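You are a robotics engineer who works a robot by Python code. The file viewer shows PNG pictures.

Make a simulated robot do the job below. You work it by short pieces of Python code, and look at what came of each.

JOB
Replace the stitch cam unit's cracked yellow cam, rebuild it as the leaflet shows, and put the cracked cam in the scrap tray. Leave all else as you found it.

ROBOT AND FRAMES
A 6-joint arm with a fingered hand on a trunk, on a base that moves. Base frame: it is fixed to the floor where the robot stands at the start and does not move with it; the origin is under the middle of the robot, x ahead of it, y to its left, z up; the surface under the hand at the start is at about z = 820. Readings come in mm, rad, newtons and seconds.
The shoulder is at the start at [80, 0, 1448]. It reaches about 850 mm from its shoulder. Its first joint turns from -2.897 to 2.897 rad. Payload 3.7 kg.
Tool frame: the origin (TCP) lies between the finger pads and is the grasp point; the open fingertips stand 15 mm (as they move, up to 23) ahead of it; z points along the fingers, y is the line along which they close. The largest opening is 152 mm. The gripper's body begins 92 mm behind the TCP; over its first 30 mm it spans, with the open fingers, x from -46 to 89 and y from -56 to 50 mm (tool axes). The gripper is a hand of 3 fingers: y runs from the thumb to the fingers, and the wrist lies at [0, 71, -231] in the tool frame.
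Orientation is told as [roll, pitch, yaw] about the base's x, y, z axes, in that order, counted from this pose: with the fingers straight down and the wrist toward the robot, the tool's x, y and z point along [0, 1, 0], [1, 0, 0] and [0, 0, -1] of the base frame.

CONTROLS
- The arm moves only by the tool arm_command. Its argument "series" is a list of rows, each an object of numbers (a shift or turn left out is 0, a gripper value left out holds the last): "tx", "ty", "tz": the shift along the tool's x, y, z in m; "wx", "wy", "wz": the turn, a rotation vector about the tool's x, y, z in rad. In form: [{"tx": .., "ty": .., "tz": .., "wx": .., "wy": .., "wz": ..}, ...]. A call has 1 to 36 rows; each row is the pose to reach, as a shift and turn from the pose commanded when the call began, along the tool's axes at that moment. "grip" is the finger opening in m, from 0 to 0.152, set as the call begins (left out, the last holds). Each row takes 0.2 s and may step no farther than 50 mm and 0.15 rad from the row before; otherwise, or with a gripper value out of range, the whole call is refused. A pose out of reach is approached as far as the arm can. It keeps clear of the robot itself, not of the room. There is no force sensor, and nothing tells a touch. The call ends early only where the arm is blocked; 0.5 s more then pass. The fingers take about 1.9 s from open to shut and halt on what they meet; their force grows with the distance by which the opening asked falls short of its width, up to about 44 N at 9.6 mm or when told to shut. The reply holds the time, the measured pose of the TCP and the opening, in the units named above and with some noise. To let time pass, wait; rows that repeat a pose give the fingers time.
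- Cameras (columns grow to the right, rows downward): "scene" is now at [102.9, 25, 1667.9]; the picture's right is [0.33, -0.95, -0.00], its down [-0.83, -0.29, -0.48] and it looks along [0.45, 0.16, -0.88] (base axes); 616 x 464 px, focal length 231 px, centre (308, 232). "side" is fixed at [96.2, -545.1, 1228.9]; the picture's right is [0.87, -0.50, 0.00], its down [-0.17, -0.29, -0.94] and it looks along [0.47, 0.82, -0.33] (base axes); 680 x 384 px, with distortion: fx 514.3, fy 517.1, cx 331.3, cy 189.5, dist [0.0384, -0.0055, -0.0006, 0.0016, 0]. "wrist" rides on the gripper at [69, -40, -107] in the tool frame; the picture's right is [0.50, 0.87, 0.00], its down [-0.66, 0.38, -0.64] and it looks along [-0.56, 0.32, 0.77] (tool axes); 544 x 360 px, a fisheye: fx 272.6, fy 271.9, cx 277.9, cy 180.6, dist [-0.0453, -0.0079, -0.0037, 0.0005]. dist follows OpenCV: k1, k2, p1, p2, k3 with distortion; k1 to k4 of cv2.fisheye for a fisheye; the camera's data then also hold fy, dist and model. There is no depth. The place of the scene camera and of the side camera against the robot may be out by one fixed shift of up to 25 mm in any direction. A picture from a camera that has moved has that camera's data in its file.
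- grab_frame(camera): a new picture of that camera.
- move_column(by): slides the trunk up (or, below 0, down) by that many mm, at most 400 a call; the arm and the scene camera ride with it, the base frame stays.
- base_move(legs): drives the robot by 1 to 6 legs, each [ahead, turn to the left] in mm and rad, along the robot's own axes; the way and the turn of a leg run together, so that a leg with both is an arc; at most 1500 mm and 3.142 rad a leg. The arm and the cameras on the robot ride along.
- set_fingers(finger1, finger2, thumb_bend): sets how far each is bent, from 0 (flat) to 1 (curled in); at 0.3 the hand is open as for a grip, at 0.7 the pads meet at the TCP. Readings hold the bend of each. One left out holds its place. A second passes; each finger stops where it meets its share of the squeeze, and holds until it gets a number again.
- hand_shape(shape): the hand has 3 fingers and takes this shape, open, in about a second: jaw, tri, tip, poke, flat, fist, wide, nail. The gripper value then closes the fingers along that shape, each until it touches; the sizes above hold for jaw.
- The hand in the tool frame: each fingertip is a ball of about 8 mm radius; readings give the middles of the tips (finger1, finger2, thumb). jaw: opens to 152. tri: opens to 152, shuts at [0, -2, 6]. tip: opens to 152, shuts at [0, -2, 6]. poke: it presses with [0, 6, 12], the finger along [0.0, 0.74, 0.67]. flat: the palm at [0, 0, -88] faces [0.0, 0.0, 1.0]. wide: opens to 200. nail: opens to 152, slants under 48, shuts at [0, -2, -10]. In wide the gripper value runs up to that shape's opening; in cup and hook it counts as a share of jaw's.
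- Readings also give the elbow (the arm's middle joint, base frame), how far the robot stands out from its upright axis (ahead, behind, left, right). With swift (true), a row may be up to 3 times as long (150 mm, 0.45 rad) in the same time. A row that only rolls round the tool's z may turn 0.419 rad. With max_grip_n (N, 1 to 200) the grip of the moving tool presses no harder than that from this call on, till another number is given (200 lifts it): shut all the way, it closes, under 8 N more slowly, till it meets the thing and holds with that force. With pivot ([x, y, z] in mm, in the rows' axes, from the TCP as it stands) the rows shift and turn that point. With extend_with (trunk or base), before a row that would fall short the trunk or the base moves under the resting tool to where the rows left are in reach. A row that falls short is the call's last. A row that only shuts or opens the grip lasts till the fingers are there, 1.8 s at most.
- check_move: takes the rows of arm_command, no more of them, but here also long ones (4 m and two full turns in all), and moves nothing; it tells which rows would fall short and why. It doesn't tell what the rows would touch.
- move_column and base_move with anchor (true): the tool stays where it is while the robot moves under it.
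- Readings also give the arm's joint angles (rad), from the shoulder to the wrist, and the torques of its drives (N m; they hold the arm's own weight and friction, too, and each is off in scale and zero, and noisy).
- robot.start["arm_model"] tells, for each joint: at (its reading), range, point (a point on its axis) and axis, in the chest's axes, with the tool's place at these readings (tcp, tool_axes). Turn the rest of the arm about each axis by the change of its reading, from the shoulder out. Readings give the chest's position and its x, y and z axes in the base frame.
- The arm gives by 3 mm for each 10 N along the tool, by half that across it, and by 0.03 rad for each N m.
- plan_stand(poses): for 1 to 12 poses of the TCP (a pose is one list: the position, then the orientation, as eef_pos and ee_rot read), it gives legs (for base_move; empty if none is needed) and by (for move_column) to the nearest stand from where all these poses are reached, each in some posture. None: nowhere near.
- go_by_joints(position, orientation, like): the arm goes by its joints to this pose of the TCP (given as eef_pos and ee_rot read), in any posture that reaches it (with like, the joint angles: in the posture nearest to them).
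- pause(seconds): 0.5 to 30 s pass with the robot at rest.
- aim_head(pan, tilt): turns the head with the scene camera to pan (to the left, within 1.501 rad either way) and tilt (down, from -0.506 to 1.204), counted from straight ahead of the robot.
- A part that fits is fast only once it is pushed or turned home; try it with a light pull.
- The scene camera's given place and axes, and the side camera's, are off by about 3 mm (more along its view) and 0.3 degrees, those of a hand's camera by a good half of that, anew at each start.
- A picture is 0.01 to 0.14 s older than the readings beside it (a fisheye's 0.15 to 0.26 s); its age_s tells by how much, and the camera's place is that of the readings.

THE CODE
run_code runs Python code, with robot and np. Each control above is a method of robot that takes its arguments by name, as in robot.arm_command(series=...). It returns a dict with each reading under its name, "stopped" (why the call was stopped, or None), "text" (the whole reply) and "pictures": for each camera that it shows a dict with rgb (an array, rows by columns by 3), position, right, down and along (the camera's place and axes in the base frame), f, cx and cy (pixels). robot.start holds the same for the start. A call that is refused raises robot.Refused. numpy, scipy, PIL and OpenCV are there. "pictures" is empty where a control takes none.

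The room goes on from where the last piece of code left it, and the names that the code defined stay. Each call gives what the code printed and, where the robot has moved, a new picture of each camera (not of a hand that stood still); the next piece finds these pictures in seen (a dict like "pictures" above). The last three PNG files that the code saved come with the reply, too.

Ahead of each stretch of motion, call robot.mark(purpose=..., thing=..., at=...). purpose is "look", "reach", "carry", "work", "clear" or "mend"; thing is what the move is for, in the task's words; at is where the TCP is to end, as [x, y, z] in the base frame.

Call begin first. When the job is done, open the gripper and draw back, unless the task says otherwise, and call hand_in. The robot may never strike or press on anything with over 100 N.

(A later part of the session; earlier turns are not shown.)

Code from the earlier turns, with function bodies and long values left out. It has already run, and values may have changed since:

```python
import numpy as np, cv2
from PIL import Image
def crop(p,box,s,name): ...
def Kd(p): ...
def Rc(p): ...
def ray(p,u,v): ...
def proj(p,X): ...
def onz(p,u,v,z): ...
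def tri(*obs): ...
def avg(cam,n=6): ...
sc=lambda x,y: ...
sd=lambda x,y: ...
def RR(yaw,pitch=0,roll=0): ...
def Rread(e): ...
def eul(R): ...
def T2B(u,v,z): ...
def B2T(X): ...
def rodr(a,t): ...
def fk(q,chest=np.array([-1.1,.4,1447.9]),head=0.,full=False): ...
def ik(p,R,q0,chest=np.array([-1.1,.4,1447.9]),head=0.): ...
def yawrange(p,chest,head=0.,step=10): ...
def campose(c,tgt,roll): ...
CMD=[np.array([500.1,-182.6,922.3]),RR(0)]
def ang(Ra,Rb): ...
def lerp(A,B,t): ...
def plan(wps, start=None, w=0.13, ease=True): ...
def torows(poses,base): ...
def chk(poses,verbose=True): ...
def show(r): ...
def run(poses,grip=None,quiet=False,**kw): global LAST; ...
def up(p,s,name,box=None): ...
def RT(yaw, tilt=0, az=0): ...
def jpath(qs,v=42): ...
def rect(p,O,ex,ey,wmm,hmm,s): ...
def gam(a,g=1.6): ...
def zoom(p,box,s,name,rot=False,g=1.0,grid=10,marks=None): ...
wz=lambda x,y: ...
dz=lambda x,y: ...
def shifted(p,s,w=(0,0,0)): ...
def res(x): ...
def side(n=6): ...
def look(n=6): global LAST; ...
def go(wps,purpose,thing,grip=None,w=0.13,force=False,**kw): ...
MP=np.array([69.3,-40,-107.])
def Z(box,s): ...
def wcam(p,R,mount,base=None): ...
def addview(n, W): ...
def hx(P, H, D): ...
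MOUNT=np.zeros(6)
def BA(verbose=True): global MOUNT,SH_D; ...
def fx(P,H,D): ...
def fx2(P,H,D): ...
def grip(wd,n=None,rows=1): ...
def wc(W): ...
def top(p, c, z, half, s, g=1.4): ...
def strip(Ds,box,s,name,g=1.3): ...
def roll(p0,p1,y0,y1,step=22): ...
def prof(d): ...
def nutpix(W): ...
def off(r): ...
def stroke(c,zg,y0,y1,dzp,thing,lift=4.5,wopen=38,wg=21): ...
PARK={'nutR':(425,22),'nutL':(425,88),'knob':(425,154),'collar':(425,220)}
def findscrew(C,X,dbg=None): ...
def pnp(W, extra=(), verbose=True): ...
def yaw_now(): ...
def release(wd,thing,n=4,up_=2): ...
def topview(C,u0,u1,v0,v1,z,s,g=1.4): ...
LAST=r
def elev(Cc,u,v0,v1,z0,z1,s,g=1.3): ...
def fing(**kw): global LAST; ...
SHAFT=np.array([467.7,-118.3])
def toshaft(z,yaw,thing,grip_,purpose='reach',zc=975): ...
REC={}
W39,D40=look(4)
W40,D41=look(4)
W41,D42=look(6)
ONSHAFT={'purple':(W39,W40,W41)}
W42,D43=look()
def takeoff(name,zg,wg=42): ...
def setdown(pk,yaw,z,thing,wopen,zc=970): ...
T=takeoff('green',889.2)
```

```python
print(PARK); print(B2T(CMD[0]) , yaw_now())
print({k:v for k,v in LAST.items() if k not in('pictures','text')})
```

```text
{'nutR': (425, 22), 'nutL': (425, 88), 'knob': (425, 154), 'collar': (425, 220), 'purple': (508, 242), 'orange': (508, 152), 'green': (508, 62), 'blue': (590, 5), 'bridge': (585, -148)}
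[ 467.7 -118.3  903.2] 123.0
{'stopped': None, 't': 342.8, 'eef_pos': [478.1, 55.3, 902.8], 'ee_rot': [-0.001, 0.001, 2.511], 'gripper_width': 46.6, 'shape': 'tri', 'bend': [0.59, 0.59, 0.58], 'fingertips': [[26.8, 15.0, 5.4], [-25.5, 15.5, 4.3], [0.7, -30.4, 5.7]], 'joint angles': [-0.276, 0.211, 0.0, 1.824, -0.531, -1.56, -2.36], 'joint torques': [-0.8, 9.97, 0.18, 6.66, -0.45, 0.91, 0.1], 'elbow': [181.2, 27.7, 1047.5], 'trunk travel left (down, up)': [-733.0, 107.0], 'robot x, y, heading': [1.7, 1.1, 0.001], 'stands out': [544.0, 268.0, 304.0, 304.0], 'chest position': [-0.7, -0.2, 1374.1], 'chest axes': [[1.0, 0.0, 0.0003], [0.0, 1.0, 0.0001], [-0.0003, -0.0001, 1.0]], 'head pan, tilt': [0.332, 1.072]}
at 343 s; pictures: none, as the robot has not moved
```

```python
REC['green']=setdown(PARK['green'],150,834.6,'green cam',66)
strip(list(REC['green']),(100,40,480,360),2,'g.png')
```

```text
t 347.7 T [508.57  61.73 834.6 ] cmdT [508.   62.  834.6] rpy [  0.11   0.06 170.8 ] yaw_t 150.0 w 48.1 stop None chest z 1374.2
   q [-0.69  0.29  1.45 -0.53 -1.27 -2.25] tau [-0.38  8.85  6.16 -0.45  0.23 -0.08] tips [[25.1, 15.2, 5.0], [-25.5, 15.5, 4.3], [0.0, -29.7, 4.8]]
  look: eef [508.57  61.73 834.6 ] eef-cmd [ 0.57 -0.27  0.  ] rot err [-0.13 -0.09 -0.06] cam [  68.86  -39.06 -106.78]
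t 350.3 T [508.8   62.07 836.5 ] cmdT [508.   62.  836.6] rpy [  0.     0.11 170.74] yaw_t 149.9 w 66.0 stop None chest z 1374.2
   q [-0.69  0.28  1.46 -0.53 -1.28 -2.26] tau [-0.29  8.04  5.81 -0.55  0.11 -0.24] tips [[37.1, 21.4, 6.5], [-38.2, 22.1, 7.0], [0.2, -41.5, 6.4]]
  look: eef [508.47  61.76 836.3 ] eef-cmd [ 0.47 -0.24 -0.3 ] rot err [-0.12 -0.04 -0.06] cam [  67.66  -38.86 -107.03]
at 351 s; pictures: scene, wrist, side, g.png
```

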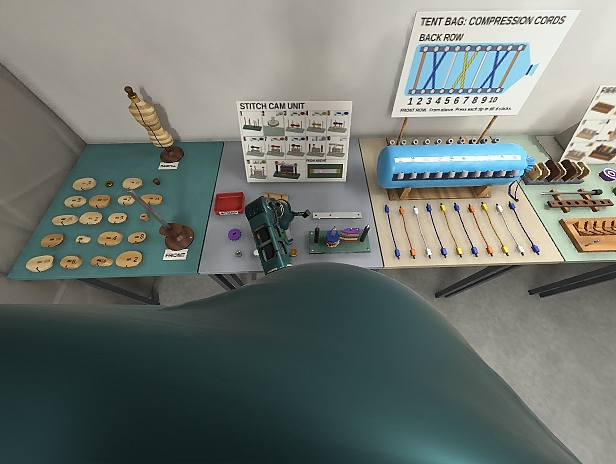

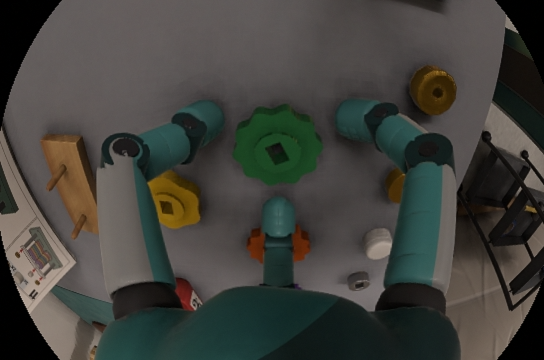

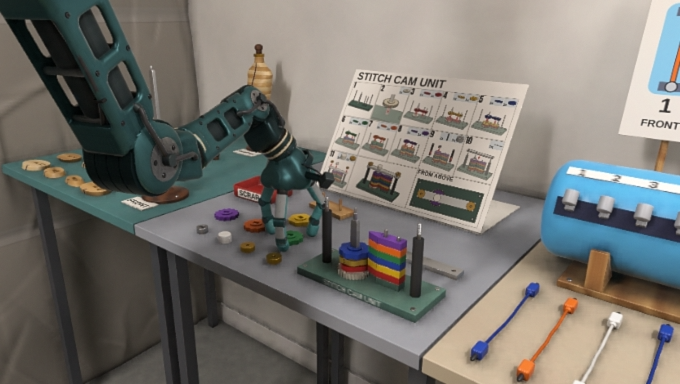

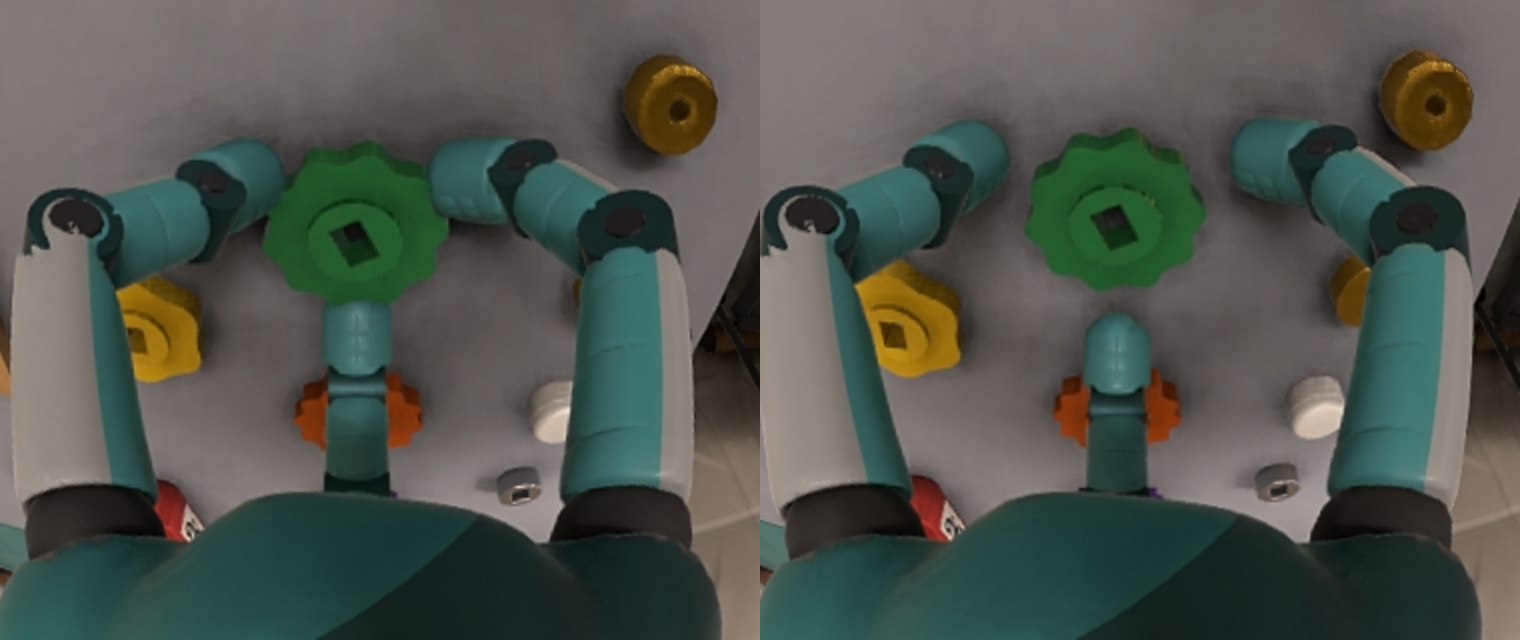

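```python
def takeoff2(name,zg,wg=42):
    Wa,D=look(4)
    if off(LAST)>3.2: raise RuntimeError('pushed aside')
    r=grip(wg,15); Wb,D=look(4); print(Wb['tips'])
    if off(LAST)>3.5: raise RuntimeError('pushed aside')
    r=go([(T2B(*SHAFT,zg+14),RT(123),4,0)],'carry',name+' cam'); Wc,Dc_=look(3)
    return Wa,Wb,Wc,Dc_
print(type(ONSHAFT['green']))
toshaft(878.2,123,'blue cam',66)
o=takeoff2('blue',878.2); ONSHAFT['blue']=o[1]
strip(o[:3],(160,60,400,260),2.2,'g.png'); zoom(o[3],(290,150,460,320),4,'s.png',g=1.3)
```

```text
<class 'tuple'>
t 355.0 T [ 468.33 -117.68  878.2 ] cmdT [ 467.7 -118.3  878.2] rpy [ -0.11   0.06 144.04] yaw_t 123.2 w 64.7 stop None chest z 1374.4
   q [-0.28  0.19  1.75 -0.53 -1.48 -2.31] tau [-0.28  7.84  6.42 -0.45  0.35 -0.06] tips [[35.8, 21.2, 6.0], [-34.4, 19.6, 6.0], [0.2, -41.5, 6.4]]
  look: eef [ 468.15 -117.61  878.3 ] eef-cmd [0.45 0.69 0.1 ] rot err [ 0.06 -0.11  0.24] cam [  69.9   -40.21 -104.9 ]
t 356.9 T [ 468.11 -117.7   878.2 ] cmdT [ 467.7 -118.3  878.2] rpy [ -0.11   0.06 144.04] yaw_t 123.2 w 47.8 stop None chest z 1374.4
   q [-0.28  0.19  1.75 -0.53 -1.48 -2.31] tau [-0.29  8.66  5.89 -0.48  0.33 -0.01] tips [[26.4, 14.1, 5.7], [-25.3, 13.8, 5.0], [-0.3, -29.5, 4.4]]
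  look: eef [ 468.11 -117.7   878.2 ] eef-cmd [0.41 0.6  0.  ] rot err [ 0.06 -0.11  0.24] cam [  69.82  -40.16 -105.  ]
[[ 26.4  14.1   5.7]
 [-25.3  13.8   5. ]
 [ -0.3 -29.5   4.4]]
t 358.7 T [ 466.79 -118.37  892.1 ] cmdT [ 467.7 -118.3  892.2] rpy [ -0.11   0.06 144.04] yaw_t 123.2 w 47.8 stop None chest z 1374.4
   q [-0.28  0.2   1.79 -0.53 -1.52 -2.34] tau [-0.49  8.77  5.97 -0.49  0.27 -0.08] tips [[26.4, 14.1, 5.7], [-25.3, 13.8, 5.0], [-0.3, -29.5, 4.4]]
  look: eef [ 466.88 -118.41  892.1 ] eef-cmd [-0.82 -0.11 -0.1 ] rot err [ 0.06 -0.11  0.24] cam [  69.29  -40.88 -105.4 ]
at 359 s; pictures: scene, wrist, side, g.png, s.png
```

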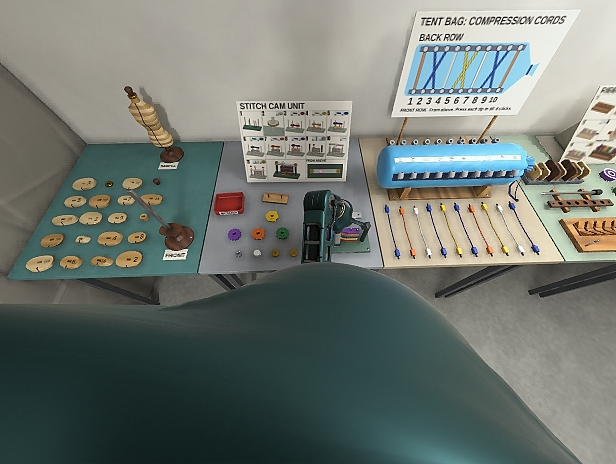

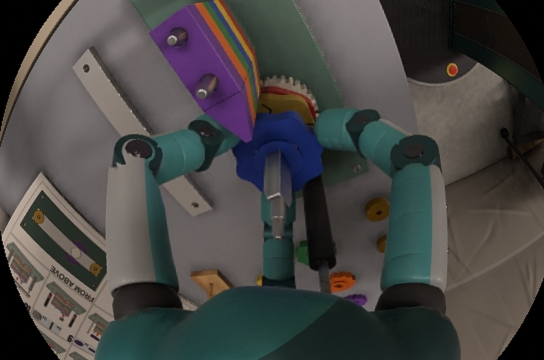

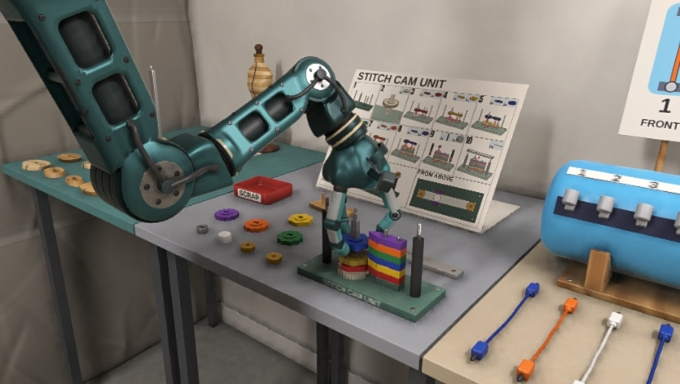

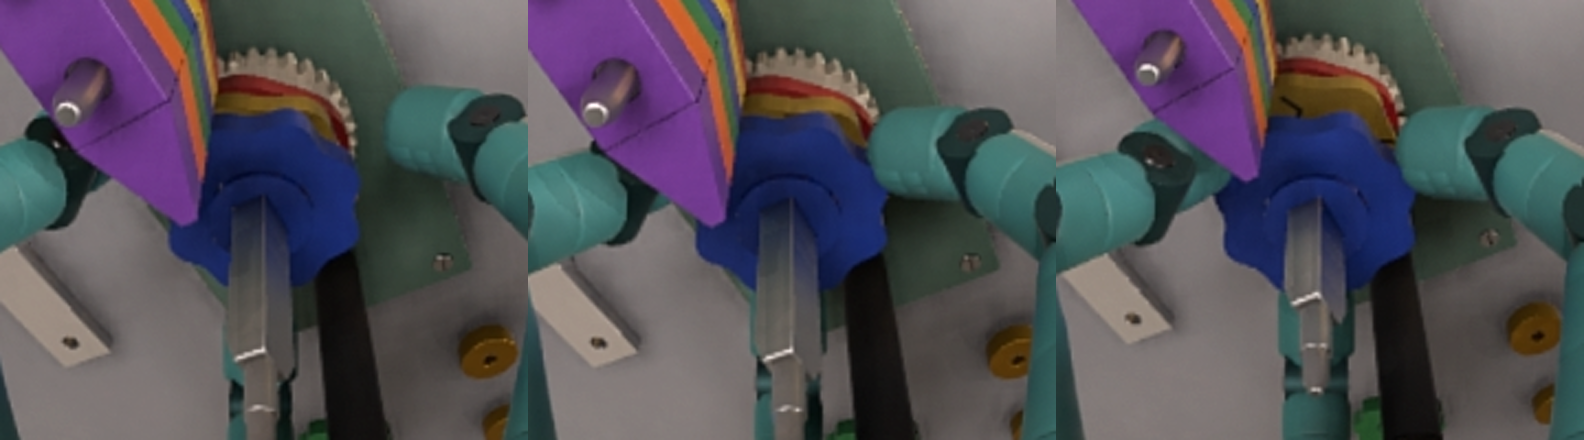

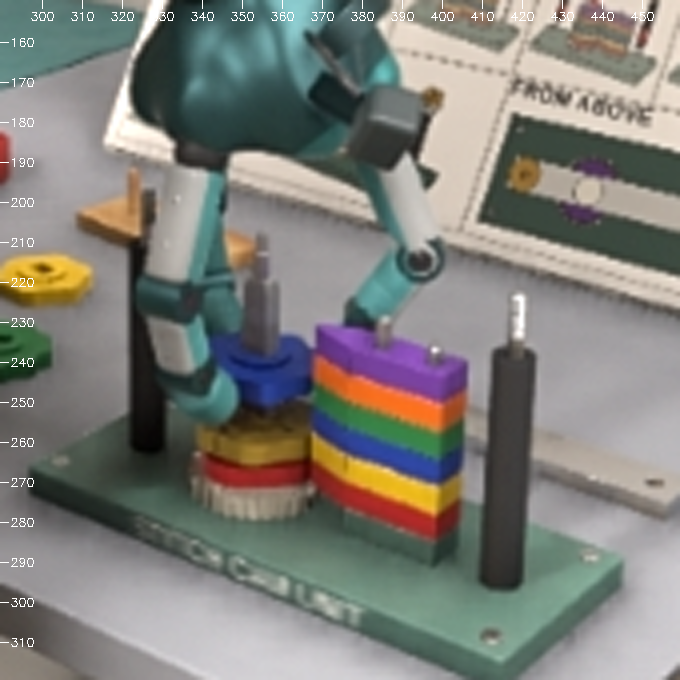

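```python
REC['blue']=setdown(PARK['blue'],150,834.6,'blue cam',66)
strip(list(REC['blue']),(100,40,480,360),2,'g.png')
```

```text
t 364.5 T [590.32   5.75 834.9 ] cmdT [590.    5.  834.6] rpy [  0.11  -0.06 170.68] yaw_t 149.9 w 47.6 stop None chest z 1374.5
   q [-0.52  0.51  1.08 -0.48 -1.07 -2.35] tau [-0.23 11.56  6.1  -0.34  0.27 -0.05] tips [[26.4, 14.1, 5.7], [-24.1, 15.2, 4.4], [-0.3, -29.5, 4.4]]
  look: eef [590.32   5.75 834.9 ] eef-cmd [0.32 0.75 0.3 ] rot err [-0.1   0.07 -0.12] cam [  69.26  -40.41 -105.7 ]
t 366.9 T [589.58   4.1  835.9 ] cmdT [590.    5.  836.6] rpy [  0.23  -0.11 170.68] yaw_t 149.9 w 65.9 stop None chest z 1374.4
   q [-0.52  0.51  1.09 -0.48 -1.08 -2.35] tau [-0.11 12.57  5.44 -0.33  0.36 -0.04] tips [[36.5, 21.0, 6.2], [-37.2, 20.5, 5.5], [0.1, -41.1, 5.0]]
  look: eef [589.9    4.09 836.  ] eef-cmd [-0.1  -0.91 -0.6 ] rot err [-0.21  0.15 -0.12] cam [  68.33  -38.69 -107.51]
at 367 s; pictures: scene, wrist, side, g.png
```

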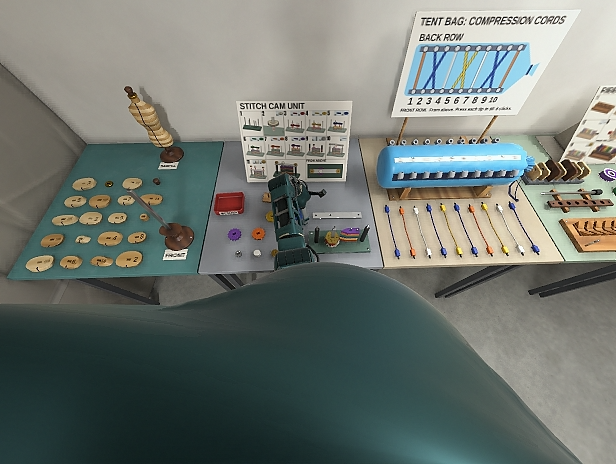

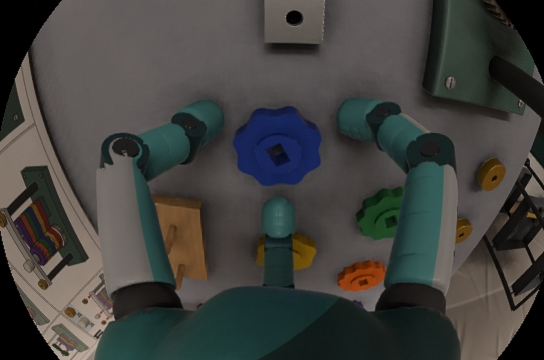

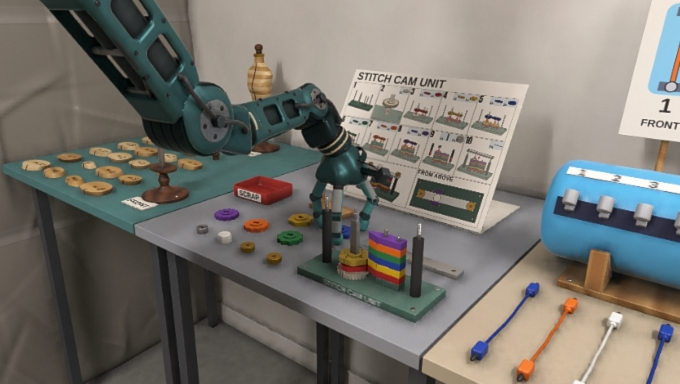

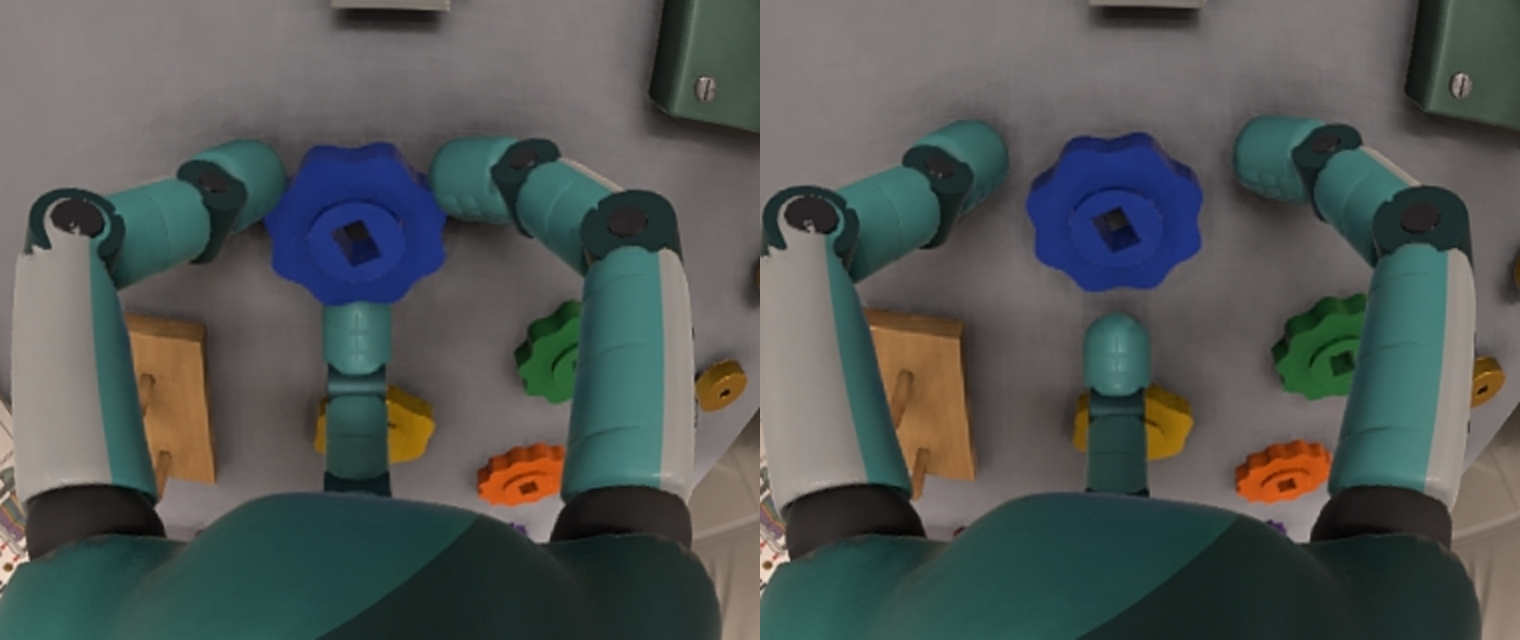

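```python
toshaft(867.2,123,'cracked yellow cam',66)
o=takeoff2('cracked yellow',867.2); ONSHAFT['yellow']=o; 
strip(o[:3],(160,60,400,260),2.2,'g.png'); zoom(o[3],(290,150,460,320),4,'s.png',g=1.3)
def wc(W):
    p0=(W['eef']+W['position']-W['R']@MP)/2
    return wcam(p0,W['R'],MOUNT,W)
ims=[topview(wc(W),545,625,64,144,823.7,6) for W in (REC['green'][0],REC['green'][1],REC['orange'][1])]
Image.fromarray(np.hstack(ims)).save('y.png')
```

```text
t 371.7 T [ 467.29 -119.31  866.8 ] cmdT [ 467.7 -118.3  867.2] rpy [ -0.17  -0.06 143.81] yaw_t 123.0 w 64.6 stop None chest z 1374.4
   q [-0.27  0.18  1.72 -0.53 -1.45 -2.29] tau [-0.87  8.11  5.86 -0.62  0.35 -0.01] tips [[36.0, 21.6, 6.9], [-35.6, 21.0, 6.2], [0.1, -41.1, 5.0]]
  look: eef [ 467.32 -119.22  867.1 ] eef-cmd [-0.38 -0.92 -0.1 ] rot err [ 0.14 -0.1   0.01] cam [  68.41  -40.36 -105.71]
t 373.5 T [ 467.01 -119.21  866.9 ] cmdT [ 467.7 -118.3  867.2] rpy [ -0.17   0.   143.81] yaw_t 123.0 w 47.0 stop None chest z 1374.4
   q [-0.27  0.18  1.72 -0.53 -1.44 -2.29] tau [-0.87  8.77  6.5  -0.41  0.47  0.04] tips [[26.2, 14.7, 5.5], [-26.6, 15.5, 5.3], [0.7, -29.2, 4.3]]
  look: eef [ 467.01 -119.21  867.  ] eef-cmd [-0.69 -0.91 -0.2 ] rot err [ 0.14 -0.1   0.01] cam [  68.43  -40.5  -105.71]
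[[ 26.2  14.7   5.5]
 [-26.6  15.5   5.3]
 [  0.7 -29.2   4.3]]
t 375.3 T [ 467.53 -118.66  881.8 ] cmdT [ 467.7 -118.3  881.2] rpy [ -0.23   0.   143.81] yaw_t 123.0 w 47.3 stop None chest z 1374.4
   q [-0.27  0.19  1.76 -0.53 -1.49 -2.32] tau [-0.46  8.69  6.24 -0.46  0.43  0.01] tips [[26.2, 14.7, 5.5], [-26.6, 15.5, 5.3], [0.7, -29.2, 4.3]]
  look: eef [ 467.53 -118.66  881.6 ] eef-cmd [-0.17 -0.36  0.4 ] rot err [ 0.14 -0.1   0.01] cam [  68.28  -40.03 -106.01]
at 376 s; pictures: scene, wrist, side, g.png, s.png, y.png
```

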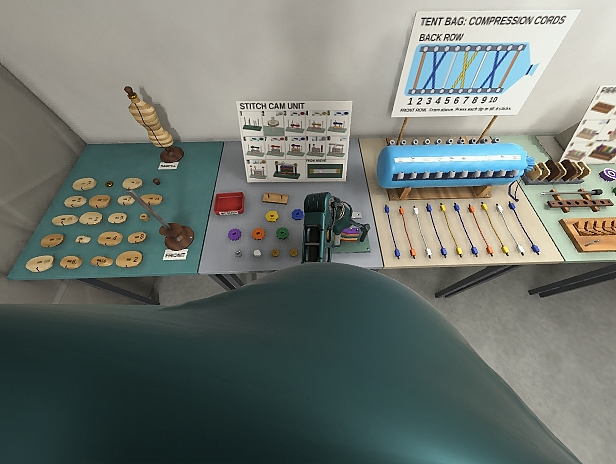

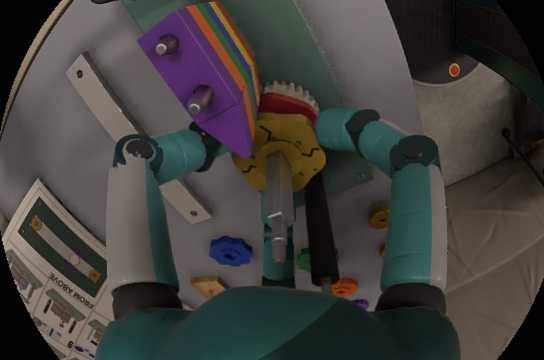

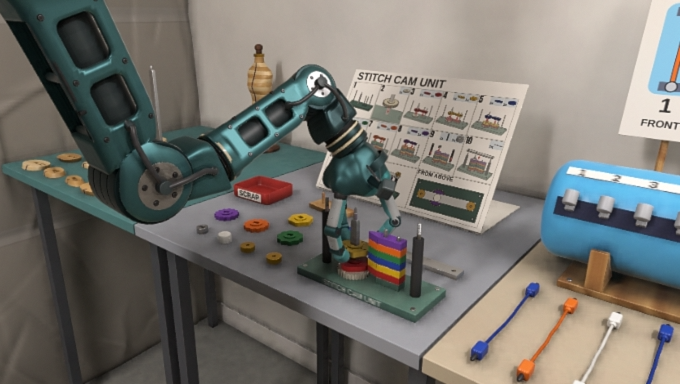

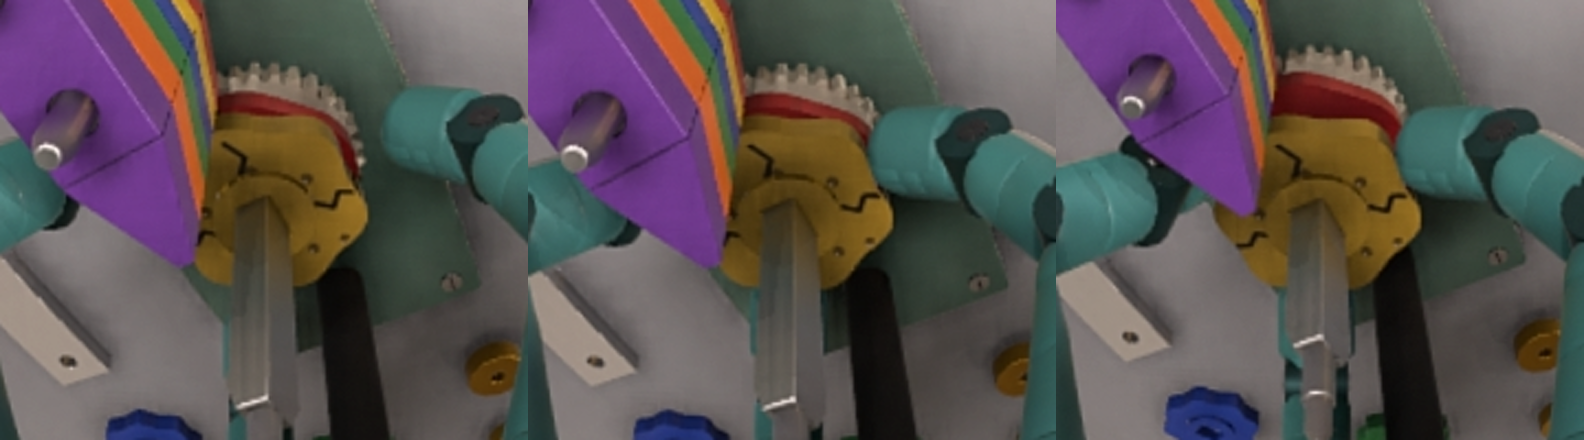

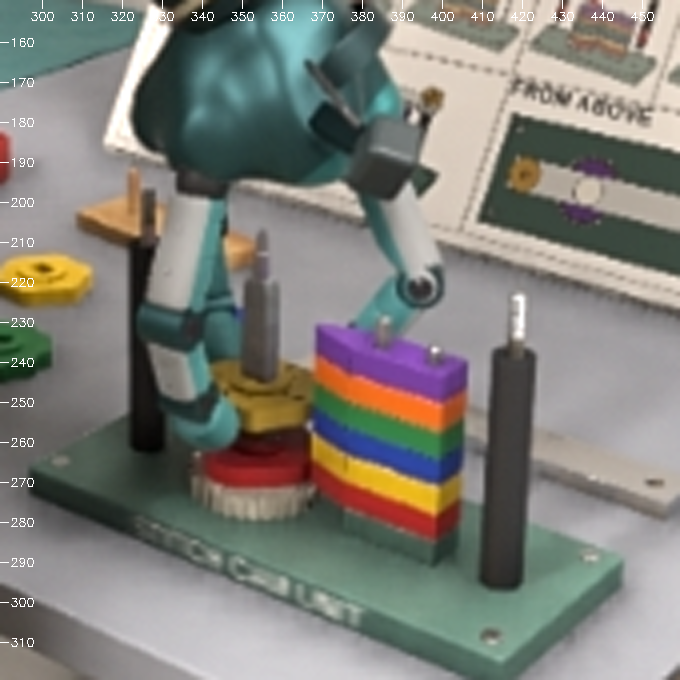

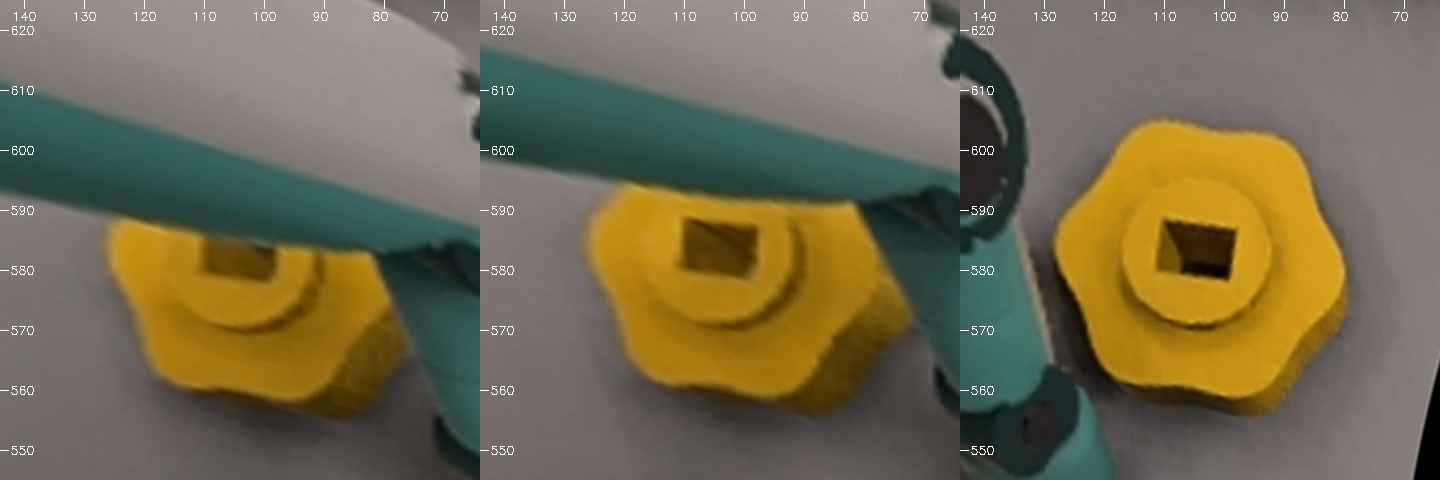

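```python
print([ (j['range']) for j in robot.start['arm_model']['joints']] if 'joints' in robot.start['arm_model'] else robot.start['arm_model'])
S=robot.grab_frame(camera='scene')['pictures']['scene']; D=side(8)
ims=[topview(wc(REC['purple'][1]),560,760,180,380,838,2.5),topview(wc(REC['purple'][0]),560,760,180,380,838,2.5),topview(D,560,760,180,380,838,2.5)]
Image.fromarray(np.hstack(ims)).save('y.png')
zoom(D,(215,160,315,230),8,'s.png',g=1.2); zoom(S,(200,175,300,250),8,'g.png',g=1.2)
```

```text
{'at': [0.35605, 0.83008, 0.0, 0.52587, -0.25028, -2.0101, -0.38589], 'range': [[-2.86234, 2.86234], [-1.15192, 2.16421], [0.0, 0.0], [0.03491, 2.56563], [-2.86234, 2.86234], [-2.00713, 0.95993], [-3.00197, 3.00197]], 'point': [[79.9, 0.1, 98.3], [79.9, 0.1, 0.1], [150.8, -26.3, -69.0], [338.2, -96.0, -204.4], [407.9, -121.9, -256.5], [570.8, -182.5, -294.4], [525.9, -182.5, -348.0]], 'axis': [[0.0, -0.0001, -1.0], [-0.3486, -0.9373, 0.0], [0.0, 0.0, 0.0], [-0.3486, -0.9373, 0.0], [0.9157, -0.3406, -0.2132], [-0.2882, -0.9265, 0.2419], [-0.6428, -0.0001, -0.7661]], 'slides': [False, False, False, False, False, False, False], 'tcp': [500.1, -182.5, -525.0], 'tool_axes': [[-0.0001, 1.0, -0.0001], [1.0, 0.0001, 0.0], [0.0, -0.0001, -1.0]]}
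at 376 s; pictures: y.png, s.png, g.png
```

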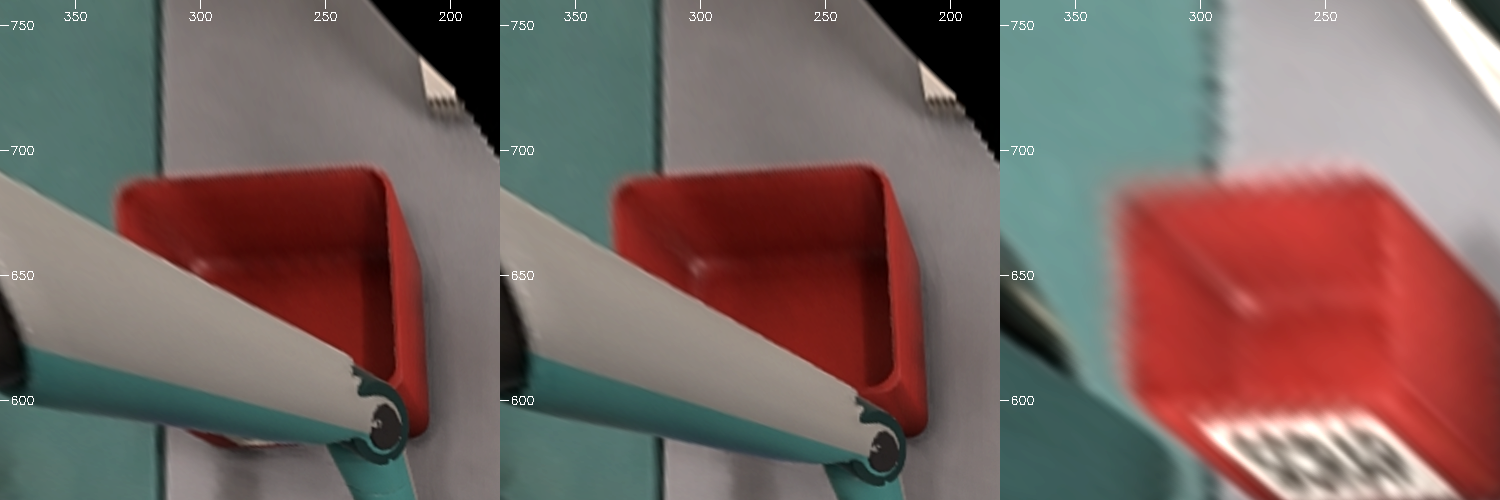

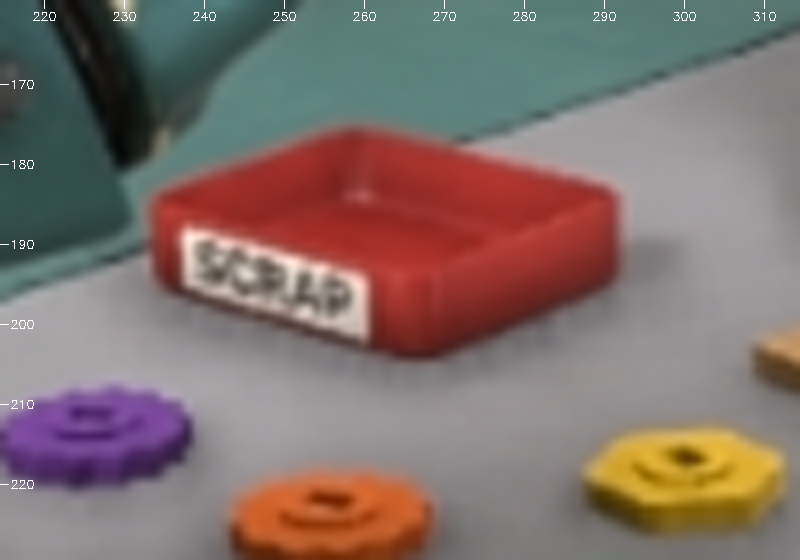

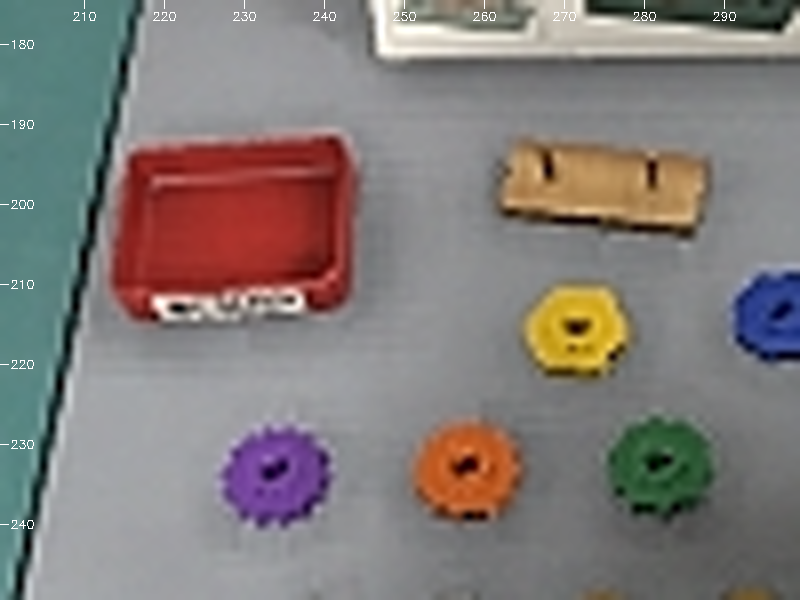

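```python
from scipy.optimize import minimize
TC=np.array([645.5,277.]); ta=np.radians(4.)
def fingerpts(rb):
    out=[]
    for a in (30,150,270):
        d=np.array([np.cos(np.radians(a)),np.sin(np.radians(a)),0])
        for t in np.linspace(0,1,9): out.append(d*(rb+31.5*t)+[0,0,13-26*t])
    return np.array(out)
FP=np.vstack([fingerpts(30.5),fingerpts(36)])
CP=np.array([[25*np.cos(a),25*np.sin(a),20.5] for a in np.linspace(0,6.283,24)])
def traydist(X):
    q=np.array([B2T(x) for x in X]); d=q[:,:2]-TC
    a=d@[np.cos(ta),np.sin(ta)]; b=d@[-np.sin(ta),np.cos(ta)]
    # signed distance to the inner outline (rounded box 85x101, r 8), + inside
    qa=np.abs(a)-(42.5-8); qb=np.abs(b)-(50.5-8)
    sd=-(np.hypot(np.maximum(qa,0),np.maximum(qb,0))+np.minimum(np.maximum(qa,qb),0)-8)
    hz=np.where(sd>0,sd,np.maximum(-sd-3,0)); vz=np.maximum(q[:,2]-838,0)
    return np.minimum(np.hypot(hz,vz),q[:,2]-815.5)
def lowest(u,v,R):
    lo,hi=830,890
    for _ in range(9):
        z=(lo+hi)/2; p=T2B(u,v,z)
        ok=traydist(p+FP@R.T).min()>9+3 and traydist(p+CP@R.T).min()>2
        lo,hi=(lo,z) if ok else (z,hi)
    return hi
q0=np.array([-0.69,0.29,0,1.45,-0.53,-1.27,-2.25])
for cz in (1374,1330,1280,1230):
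    ch=np.array([-.7,-.2,cz]); res=[]
    for tilt in (0,5,10,15,20):
        ys=[y for y in range(100,260,10) if ik(T2B(645,277,850),RT(y,tilt,28),q0,ch)[1]]
        print(cz,tilt,ys)
```

```text
1374 0 []
1374 5 []
1374 10 []
1374 15 []
1374 20 [190, 200]
1330 0 []
1330 5 []
1330 10 [190, 200]
1330 15 [170, 180, 190, 200]
1330 20 [150, 160, 170, 180, 190, 200]
1280 0 []
1280 5 [180, 190, 200]
1280 10 [160, 170, 180, 190, 200]
1280 15 [140, 150, 160, 170, 180, 190, 200]
1280 20 [130, 140, 150, 160, 170, 180, 190, 200]
1230 0 [180, 190, 200]
1230 5 [160, 170, 180, 190, 200]
1230 10 [140, 150, 160, 170, 180, 190, 200]
1230 15 [130, 140, 150, 160, 170, 180, 190, 200]
1230 20 [110, 120, 130, 140, 150, 160, 170, 180, 190, 200]
at 376 s; pictures: none, as the robot has not moved
```

```python
ch=np.array(LAST['chest position']); res=[]
for yaw in (170,175,180,185,190,195,200):
  for tilt in (16,19,22,25,28):
    for az in (10,20,30,40):
        R=RT(yaw,tilt,az)
        best=None
        for u in (634,638,642,646):
          for v in (271,275,279):
            z=lowest(u,v,R)
            if best is None or z<best[2]: best=(u,v,z)
        q,ok=ik(T2B(*best),R,q0,ch); q2,ok2=ik(T2B(*best)+[0,0,-8],R,q0,ch)
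        if ok and ok2:
            c=T2B(*best)+R@[0,0,20.5]
            res.append((round(c[2]-815.5,1),round((T2B(*best)+CP@R.T)[:,2].min()-815.5,1),yaw,tilt,az,best,np.round(q,2)))
res.sort(key=lambda x:x[0])
for r_ in res[:12]: print(r_)
print('vertical',[min((lowest(u,v,RT(y)),u,v) for u in (634,638,642,646,650) for v in (271,275,279)) for y in (180,185,190)])
```

```text
(np.float64(22.3), np.float64(15.5), 195, 16, 20, (638, 279, 857.5390625), array([-0.91,  0.8 ,  0.  ,  0.51, -0.59, -0.41, -2.41]))
(np.float64(23.5), np.float64(14.1), 195, 22, 10, (646, 279, 858.0078125), array([-0.94,  0.77,  0.  ,  0.5 , -0.95, -0.37, -2.09]))
(np.float64(23.7), np.float64(16.9), 190, 16, 30, (634, 279, 858.9453125), array([-0.91,  0.77,  0.  ,  0.59, -0.55, -0.47, -2.35]))
(np.float64(23.7), np.float64(16.9), 200, 16, 30, (638, 279, 858.9453125), array([-0.88,  0.77,  0.  ,  0.57, -0.29, -0.39, -2.74]))
(np.float64(23.8), np.float64(15.7), 200, 19, 20, (642, 279, 858.7109375), array([-0.9 ,  0.75,  0.  ,  0.59, -0.49, -0.35, -2.58]))
(np.float64(23.9), np.float64(15.8), 185, 19, 20, (638, 279, 858.828125), array([-0.94,  0.77,  0.  ,  0.55, -0.84, -0.49, -2.03]))
(np.float64(23.9), np.float64(14.5), 190, 22, 10, (638, 279, 858.359375), array([-0.96,  0.73,  0.  ,  0.59, -0.96, -0.46, -2.03]))
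(np.float64(23.9), np.float64(15.9), 195, 19, 20, (638, 279, 858.828125), array([-0.92,  0.73,  0.  ,  0.62, -0.62, -0.41, -2.39]))
(np.float64(24.0), np.float64(17.1), 195, 16, 30, (638, 279, 859.1796875), array([-0.89,  0.78,  0.  ,  0.56, -0.44, -0.41, -2.52]))
(np.float64(24.1), np.float64(15.9), 190, 19, 20, (634, 279, 858.9453125), array([-0.93,  0.72,  0.  ,  0.64, -0.71, -0.47, -2.23]))
(np.float64(24.6), np.float64(17.7), 185, 16, 40, (638, 279, 859.765625), array([-0.9 ,  0.81,  0.  ,  0.5 , -0.58, -0.47, -2.23]))
(np.float64(24.7), np.float64(14.2), 195, 25, 10, (646, 279, 858.828125), array([-0.95,  0.72,  0.  ,  0.58, -1.05, -0.37, -2.01]))
vertical [(854.609375, 638, 271), (853.4375, 634, 279), (854.609375, 638, 275)]
at 376 s; pictures: none, as the robot has not moved
```

```python
Rt_=RT(195,19,20); pt_=np.array([640,278.])
wps=[(T2B(*SHAFT,936),RT(123),6,0),(T2B(*SHAFT,970),RT(123),10,5),(T2B(500,-40,975),RT(136,2,20),32,25),(T2B(622,250,925),RT(190,18,20),42,30),(T2B(*pt_,890),Rt_,25,8),(T2B(*pt_,862),Rt_,9)]
go(wps,'carry','cracked yellow cam')
W,D=look(4); zoom(D,(200,110,330,230),6,'s.png',g=1.2)
```

```text
t 382.1 T [639.57 278.75 861.7 ] cmdT [640. 278. 862.] rpy [  -1.43   18.96 -144.56] yaw_t -165.4 w 47.3 stop None chest z 1374.4
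   q [-0.92  0.73  0.63 -0.61 -0.42 -2.4 ] tau [-0.57 14.33  6.91 -0.4   0.59 -0.07] tips [[26.2, 14.7, 5.5], [-26.6, 15.5, 5.3], [0.7, -29.2, 4.3]]
  look: eef [639.72 278.59 861.7 ] eef-cmd [-0.28  0.59 -0.3 ] rot err [-0.2  -0.19 -0.16] cam [  70.06  -38.67 -108.62]
at 383 s; pictures: scene, wrist, side, s.png
```

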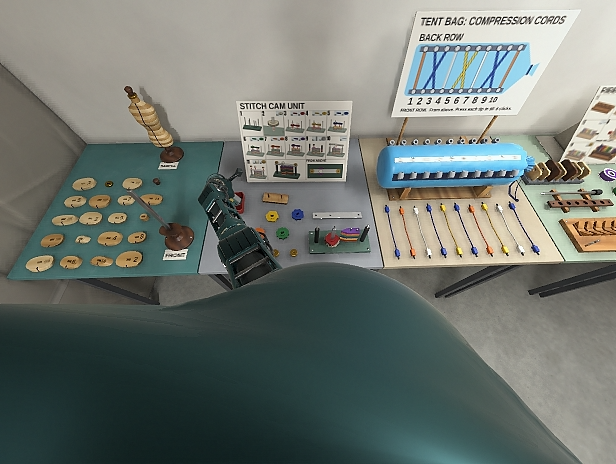

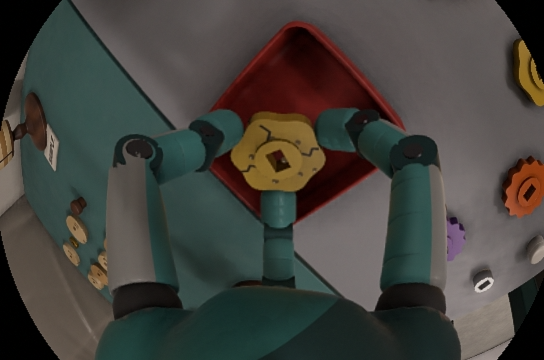

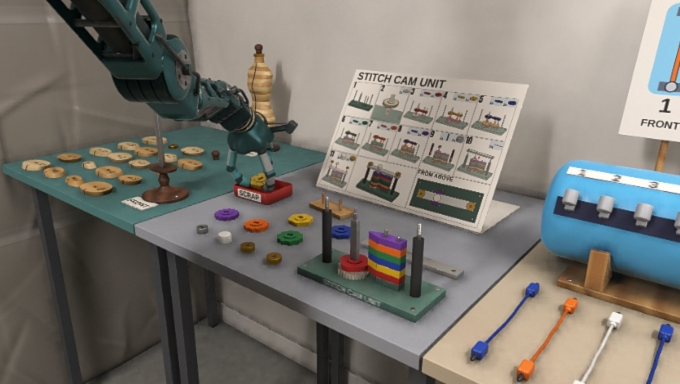

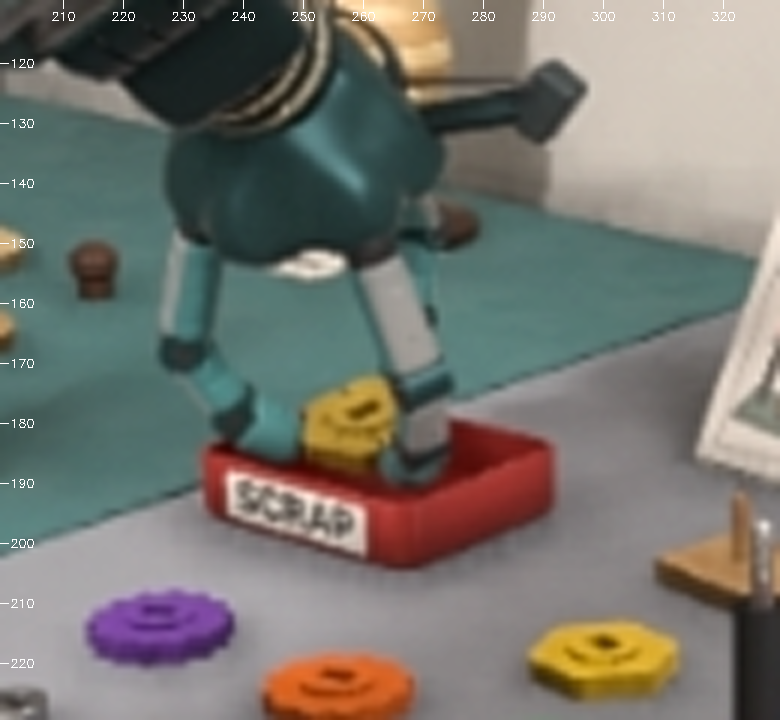

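```python
robot.mark(purpose='carry',thing='cracked yellow cam',at=T2B(*pt_,859).tolist())
run([(T2B(*pt_,860),Rt_),(T2B(*pt_,859),Rt_)])
release(59,'cracked yellow cam',n=3,up_=0.5)
W,D=look(4); zoom(D,(200,110,330,230),6,'s.png',g=1.2)
```

```text
t 383.5 T [639.18 277.72 857.5 ] cmdT [640. 278. 859.] rpy [  -1.43   18.96 -144.56] yaw_t -165.4 w 47.3 stop None chest z 1374.4
   q [-0.92  0.74  0.59 -0.64 -0.4  -2.36] tau [-0.49 14.47  6.76 -0.25  0.41 -0.06] tips [[26.2, 14.7, 5.5], [-26.6, 15.5, 5.3], [0.7, -29.2, 4.3]]
t 385.3 T [639.62 277.77 858.6 ] cmdT [640.  278.  859.5] rpy [  -1.43   18.96 -144.56] yaw_t -165.4 w 59.4 stop None chest z 1374.4
   q [-0.92  0.74  0.6  -0.64 -0.4  -2.37] tau [-0.96 14.62  6.28 -0.27  0.55  0.01] tips [[32.6, 18.6, 5.5], [-31.2, 18.9, 5.7], [-0.1, -37.5, 6.2]]
  look: eef [639.66 277.86 858.5 ] eef-cmd [-0.34 -0.14 -1.  ] rot err [-0.2  -0.19 -0.16] cam [  67.99  -39.67 -106.84]
at 386 s; pictures: scene, wrist, side, s.png
```

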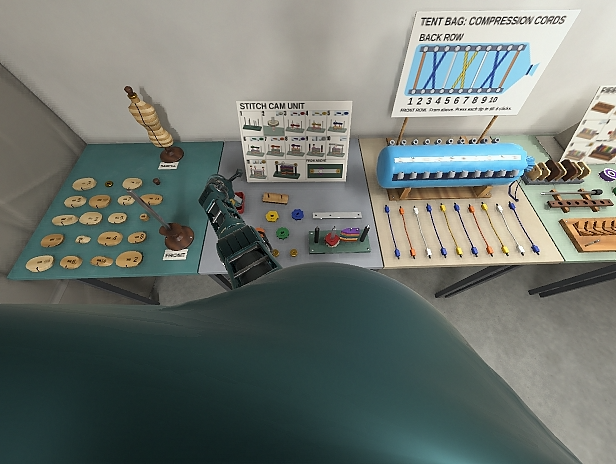

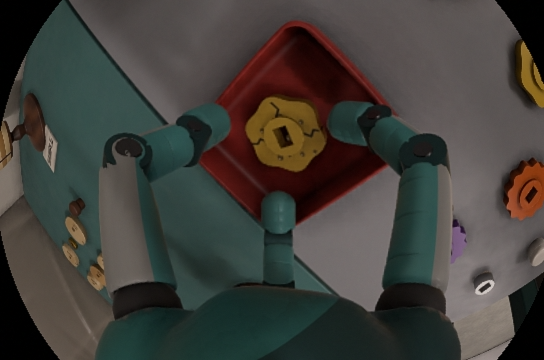

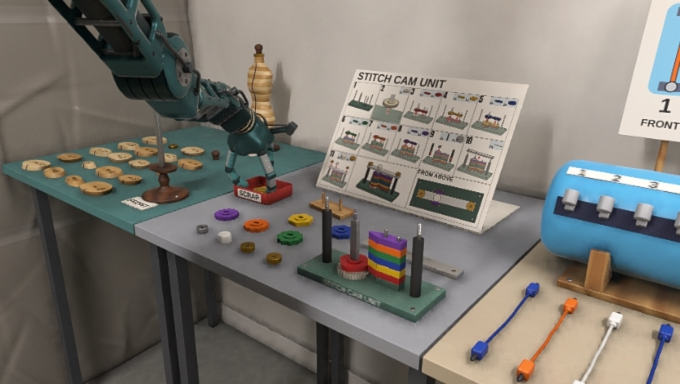

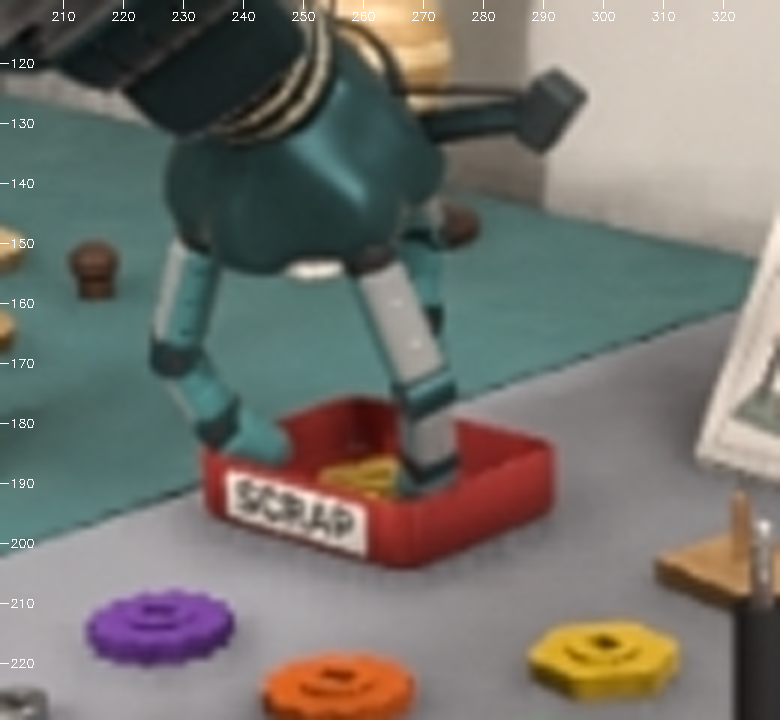

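```python
NY=np.array([583.3,104.3]); yy=116.7
robot.mark(purpose='clear',thing='cracked yellow cam',at=T2B(636,274,890).tolist())
wps=[(T2B(636,274,890),Rt_,14,10),(T2B(600,190,915),RT(155,8,20),32,30),(T2B(NY[0],NY[1]+8,890),RT(yy+4),30,15),(T2B(*NY,852),RT(yy),18,0),(T2B(*NY,835.6),RT(yy),7)]
path=plan(wps); print(chk(path))
run(path[:3],quiet=True) if False else None
go(wps,'reach','new yellow cam',grip=64)
Wy0,D=look(6)
def handview(W,zt,half=16,s=14,g=1.5):
    # rectified view in the hand's own frame as if it stood at yaw 123 over the origin (u up, v left); zt = height below the TCP
    C=wcam(T2B(0,0,0),RT(123),MOUNT,W); return topview(C,-half,half,-half,half,-zt,s,g)
ims=[handview(Wy0,835.6-823.7,30,9),handview(W if False else ONSHAFT['yellow'][2],9.2,30,9)]
Image.fromarray(np.hstack(ims)).save('y.png'); zoom(D,(260,170,360,250),7,'s.png',g=1.2)
```

```text
rows 18 bad [] qmin [-0.91  0.62  0.55 -0.72 -1.52 -2.55] qmax [-0.75  0.79  1.13 -0.46 -0.45 -1.48]
[]
t 389.9 T [584.79 104.98 836.6 ] cmdT [583.3 104.3 835.6] rpy [  0.06  -0.06 137.34] yaw_t 116.5 w 62.8 stop None chest z 1374.4
   q [-0.75  0.8   0.53 -0.72 -1.34 -1.48] tau [-0.1  14.69  4.94 -0.61 -0.05 -0.07] tips [[34.3, 19.7, 6.4], [-34.9, 19.8, 6.4], [0.1, -40.3, 7.1]]
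  look: eef [584.79 104.98 836.4 ] eef-cmd [1.49 0.68 0.8 ] rot err [-0.    0.08 -0.16] cam [  70.93  -39.32 -107.47]
at 390 s; pictures: scene, wrist, side, y.png, s.png
```

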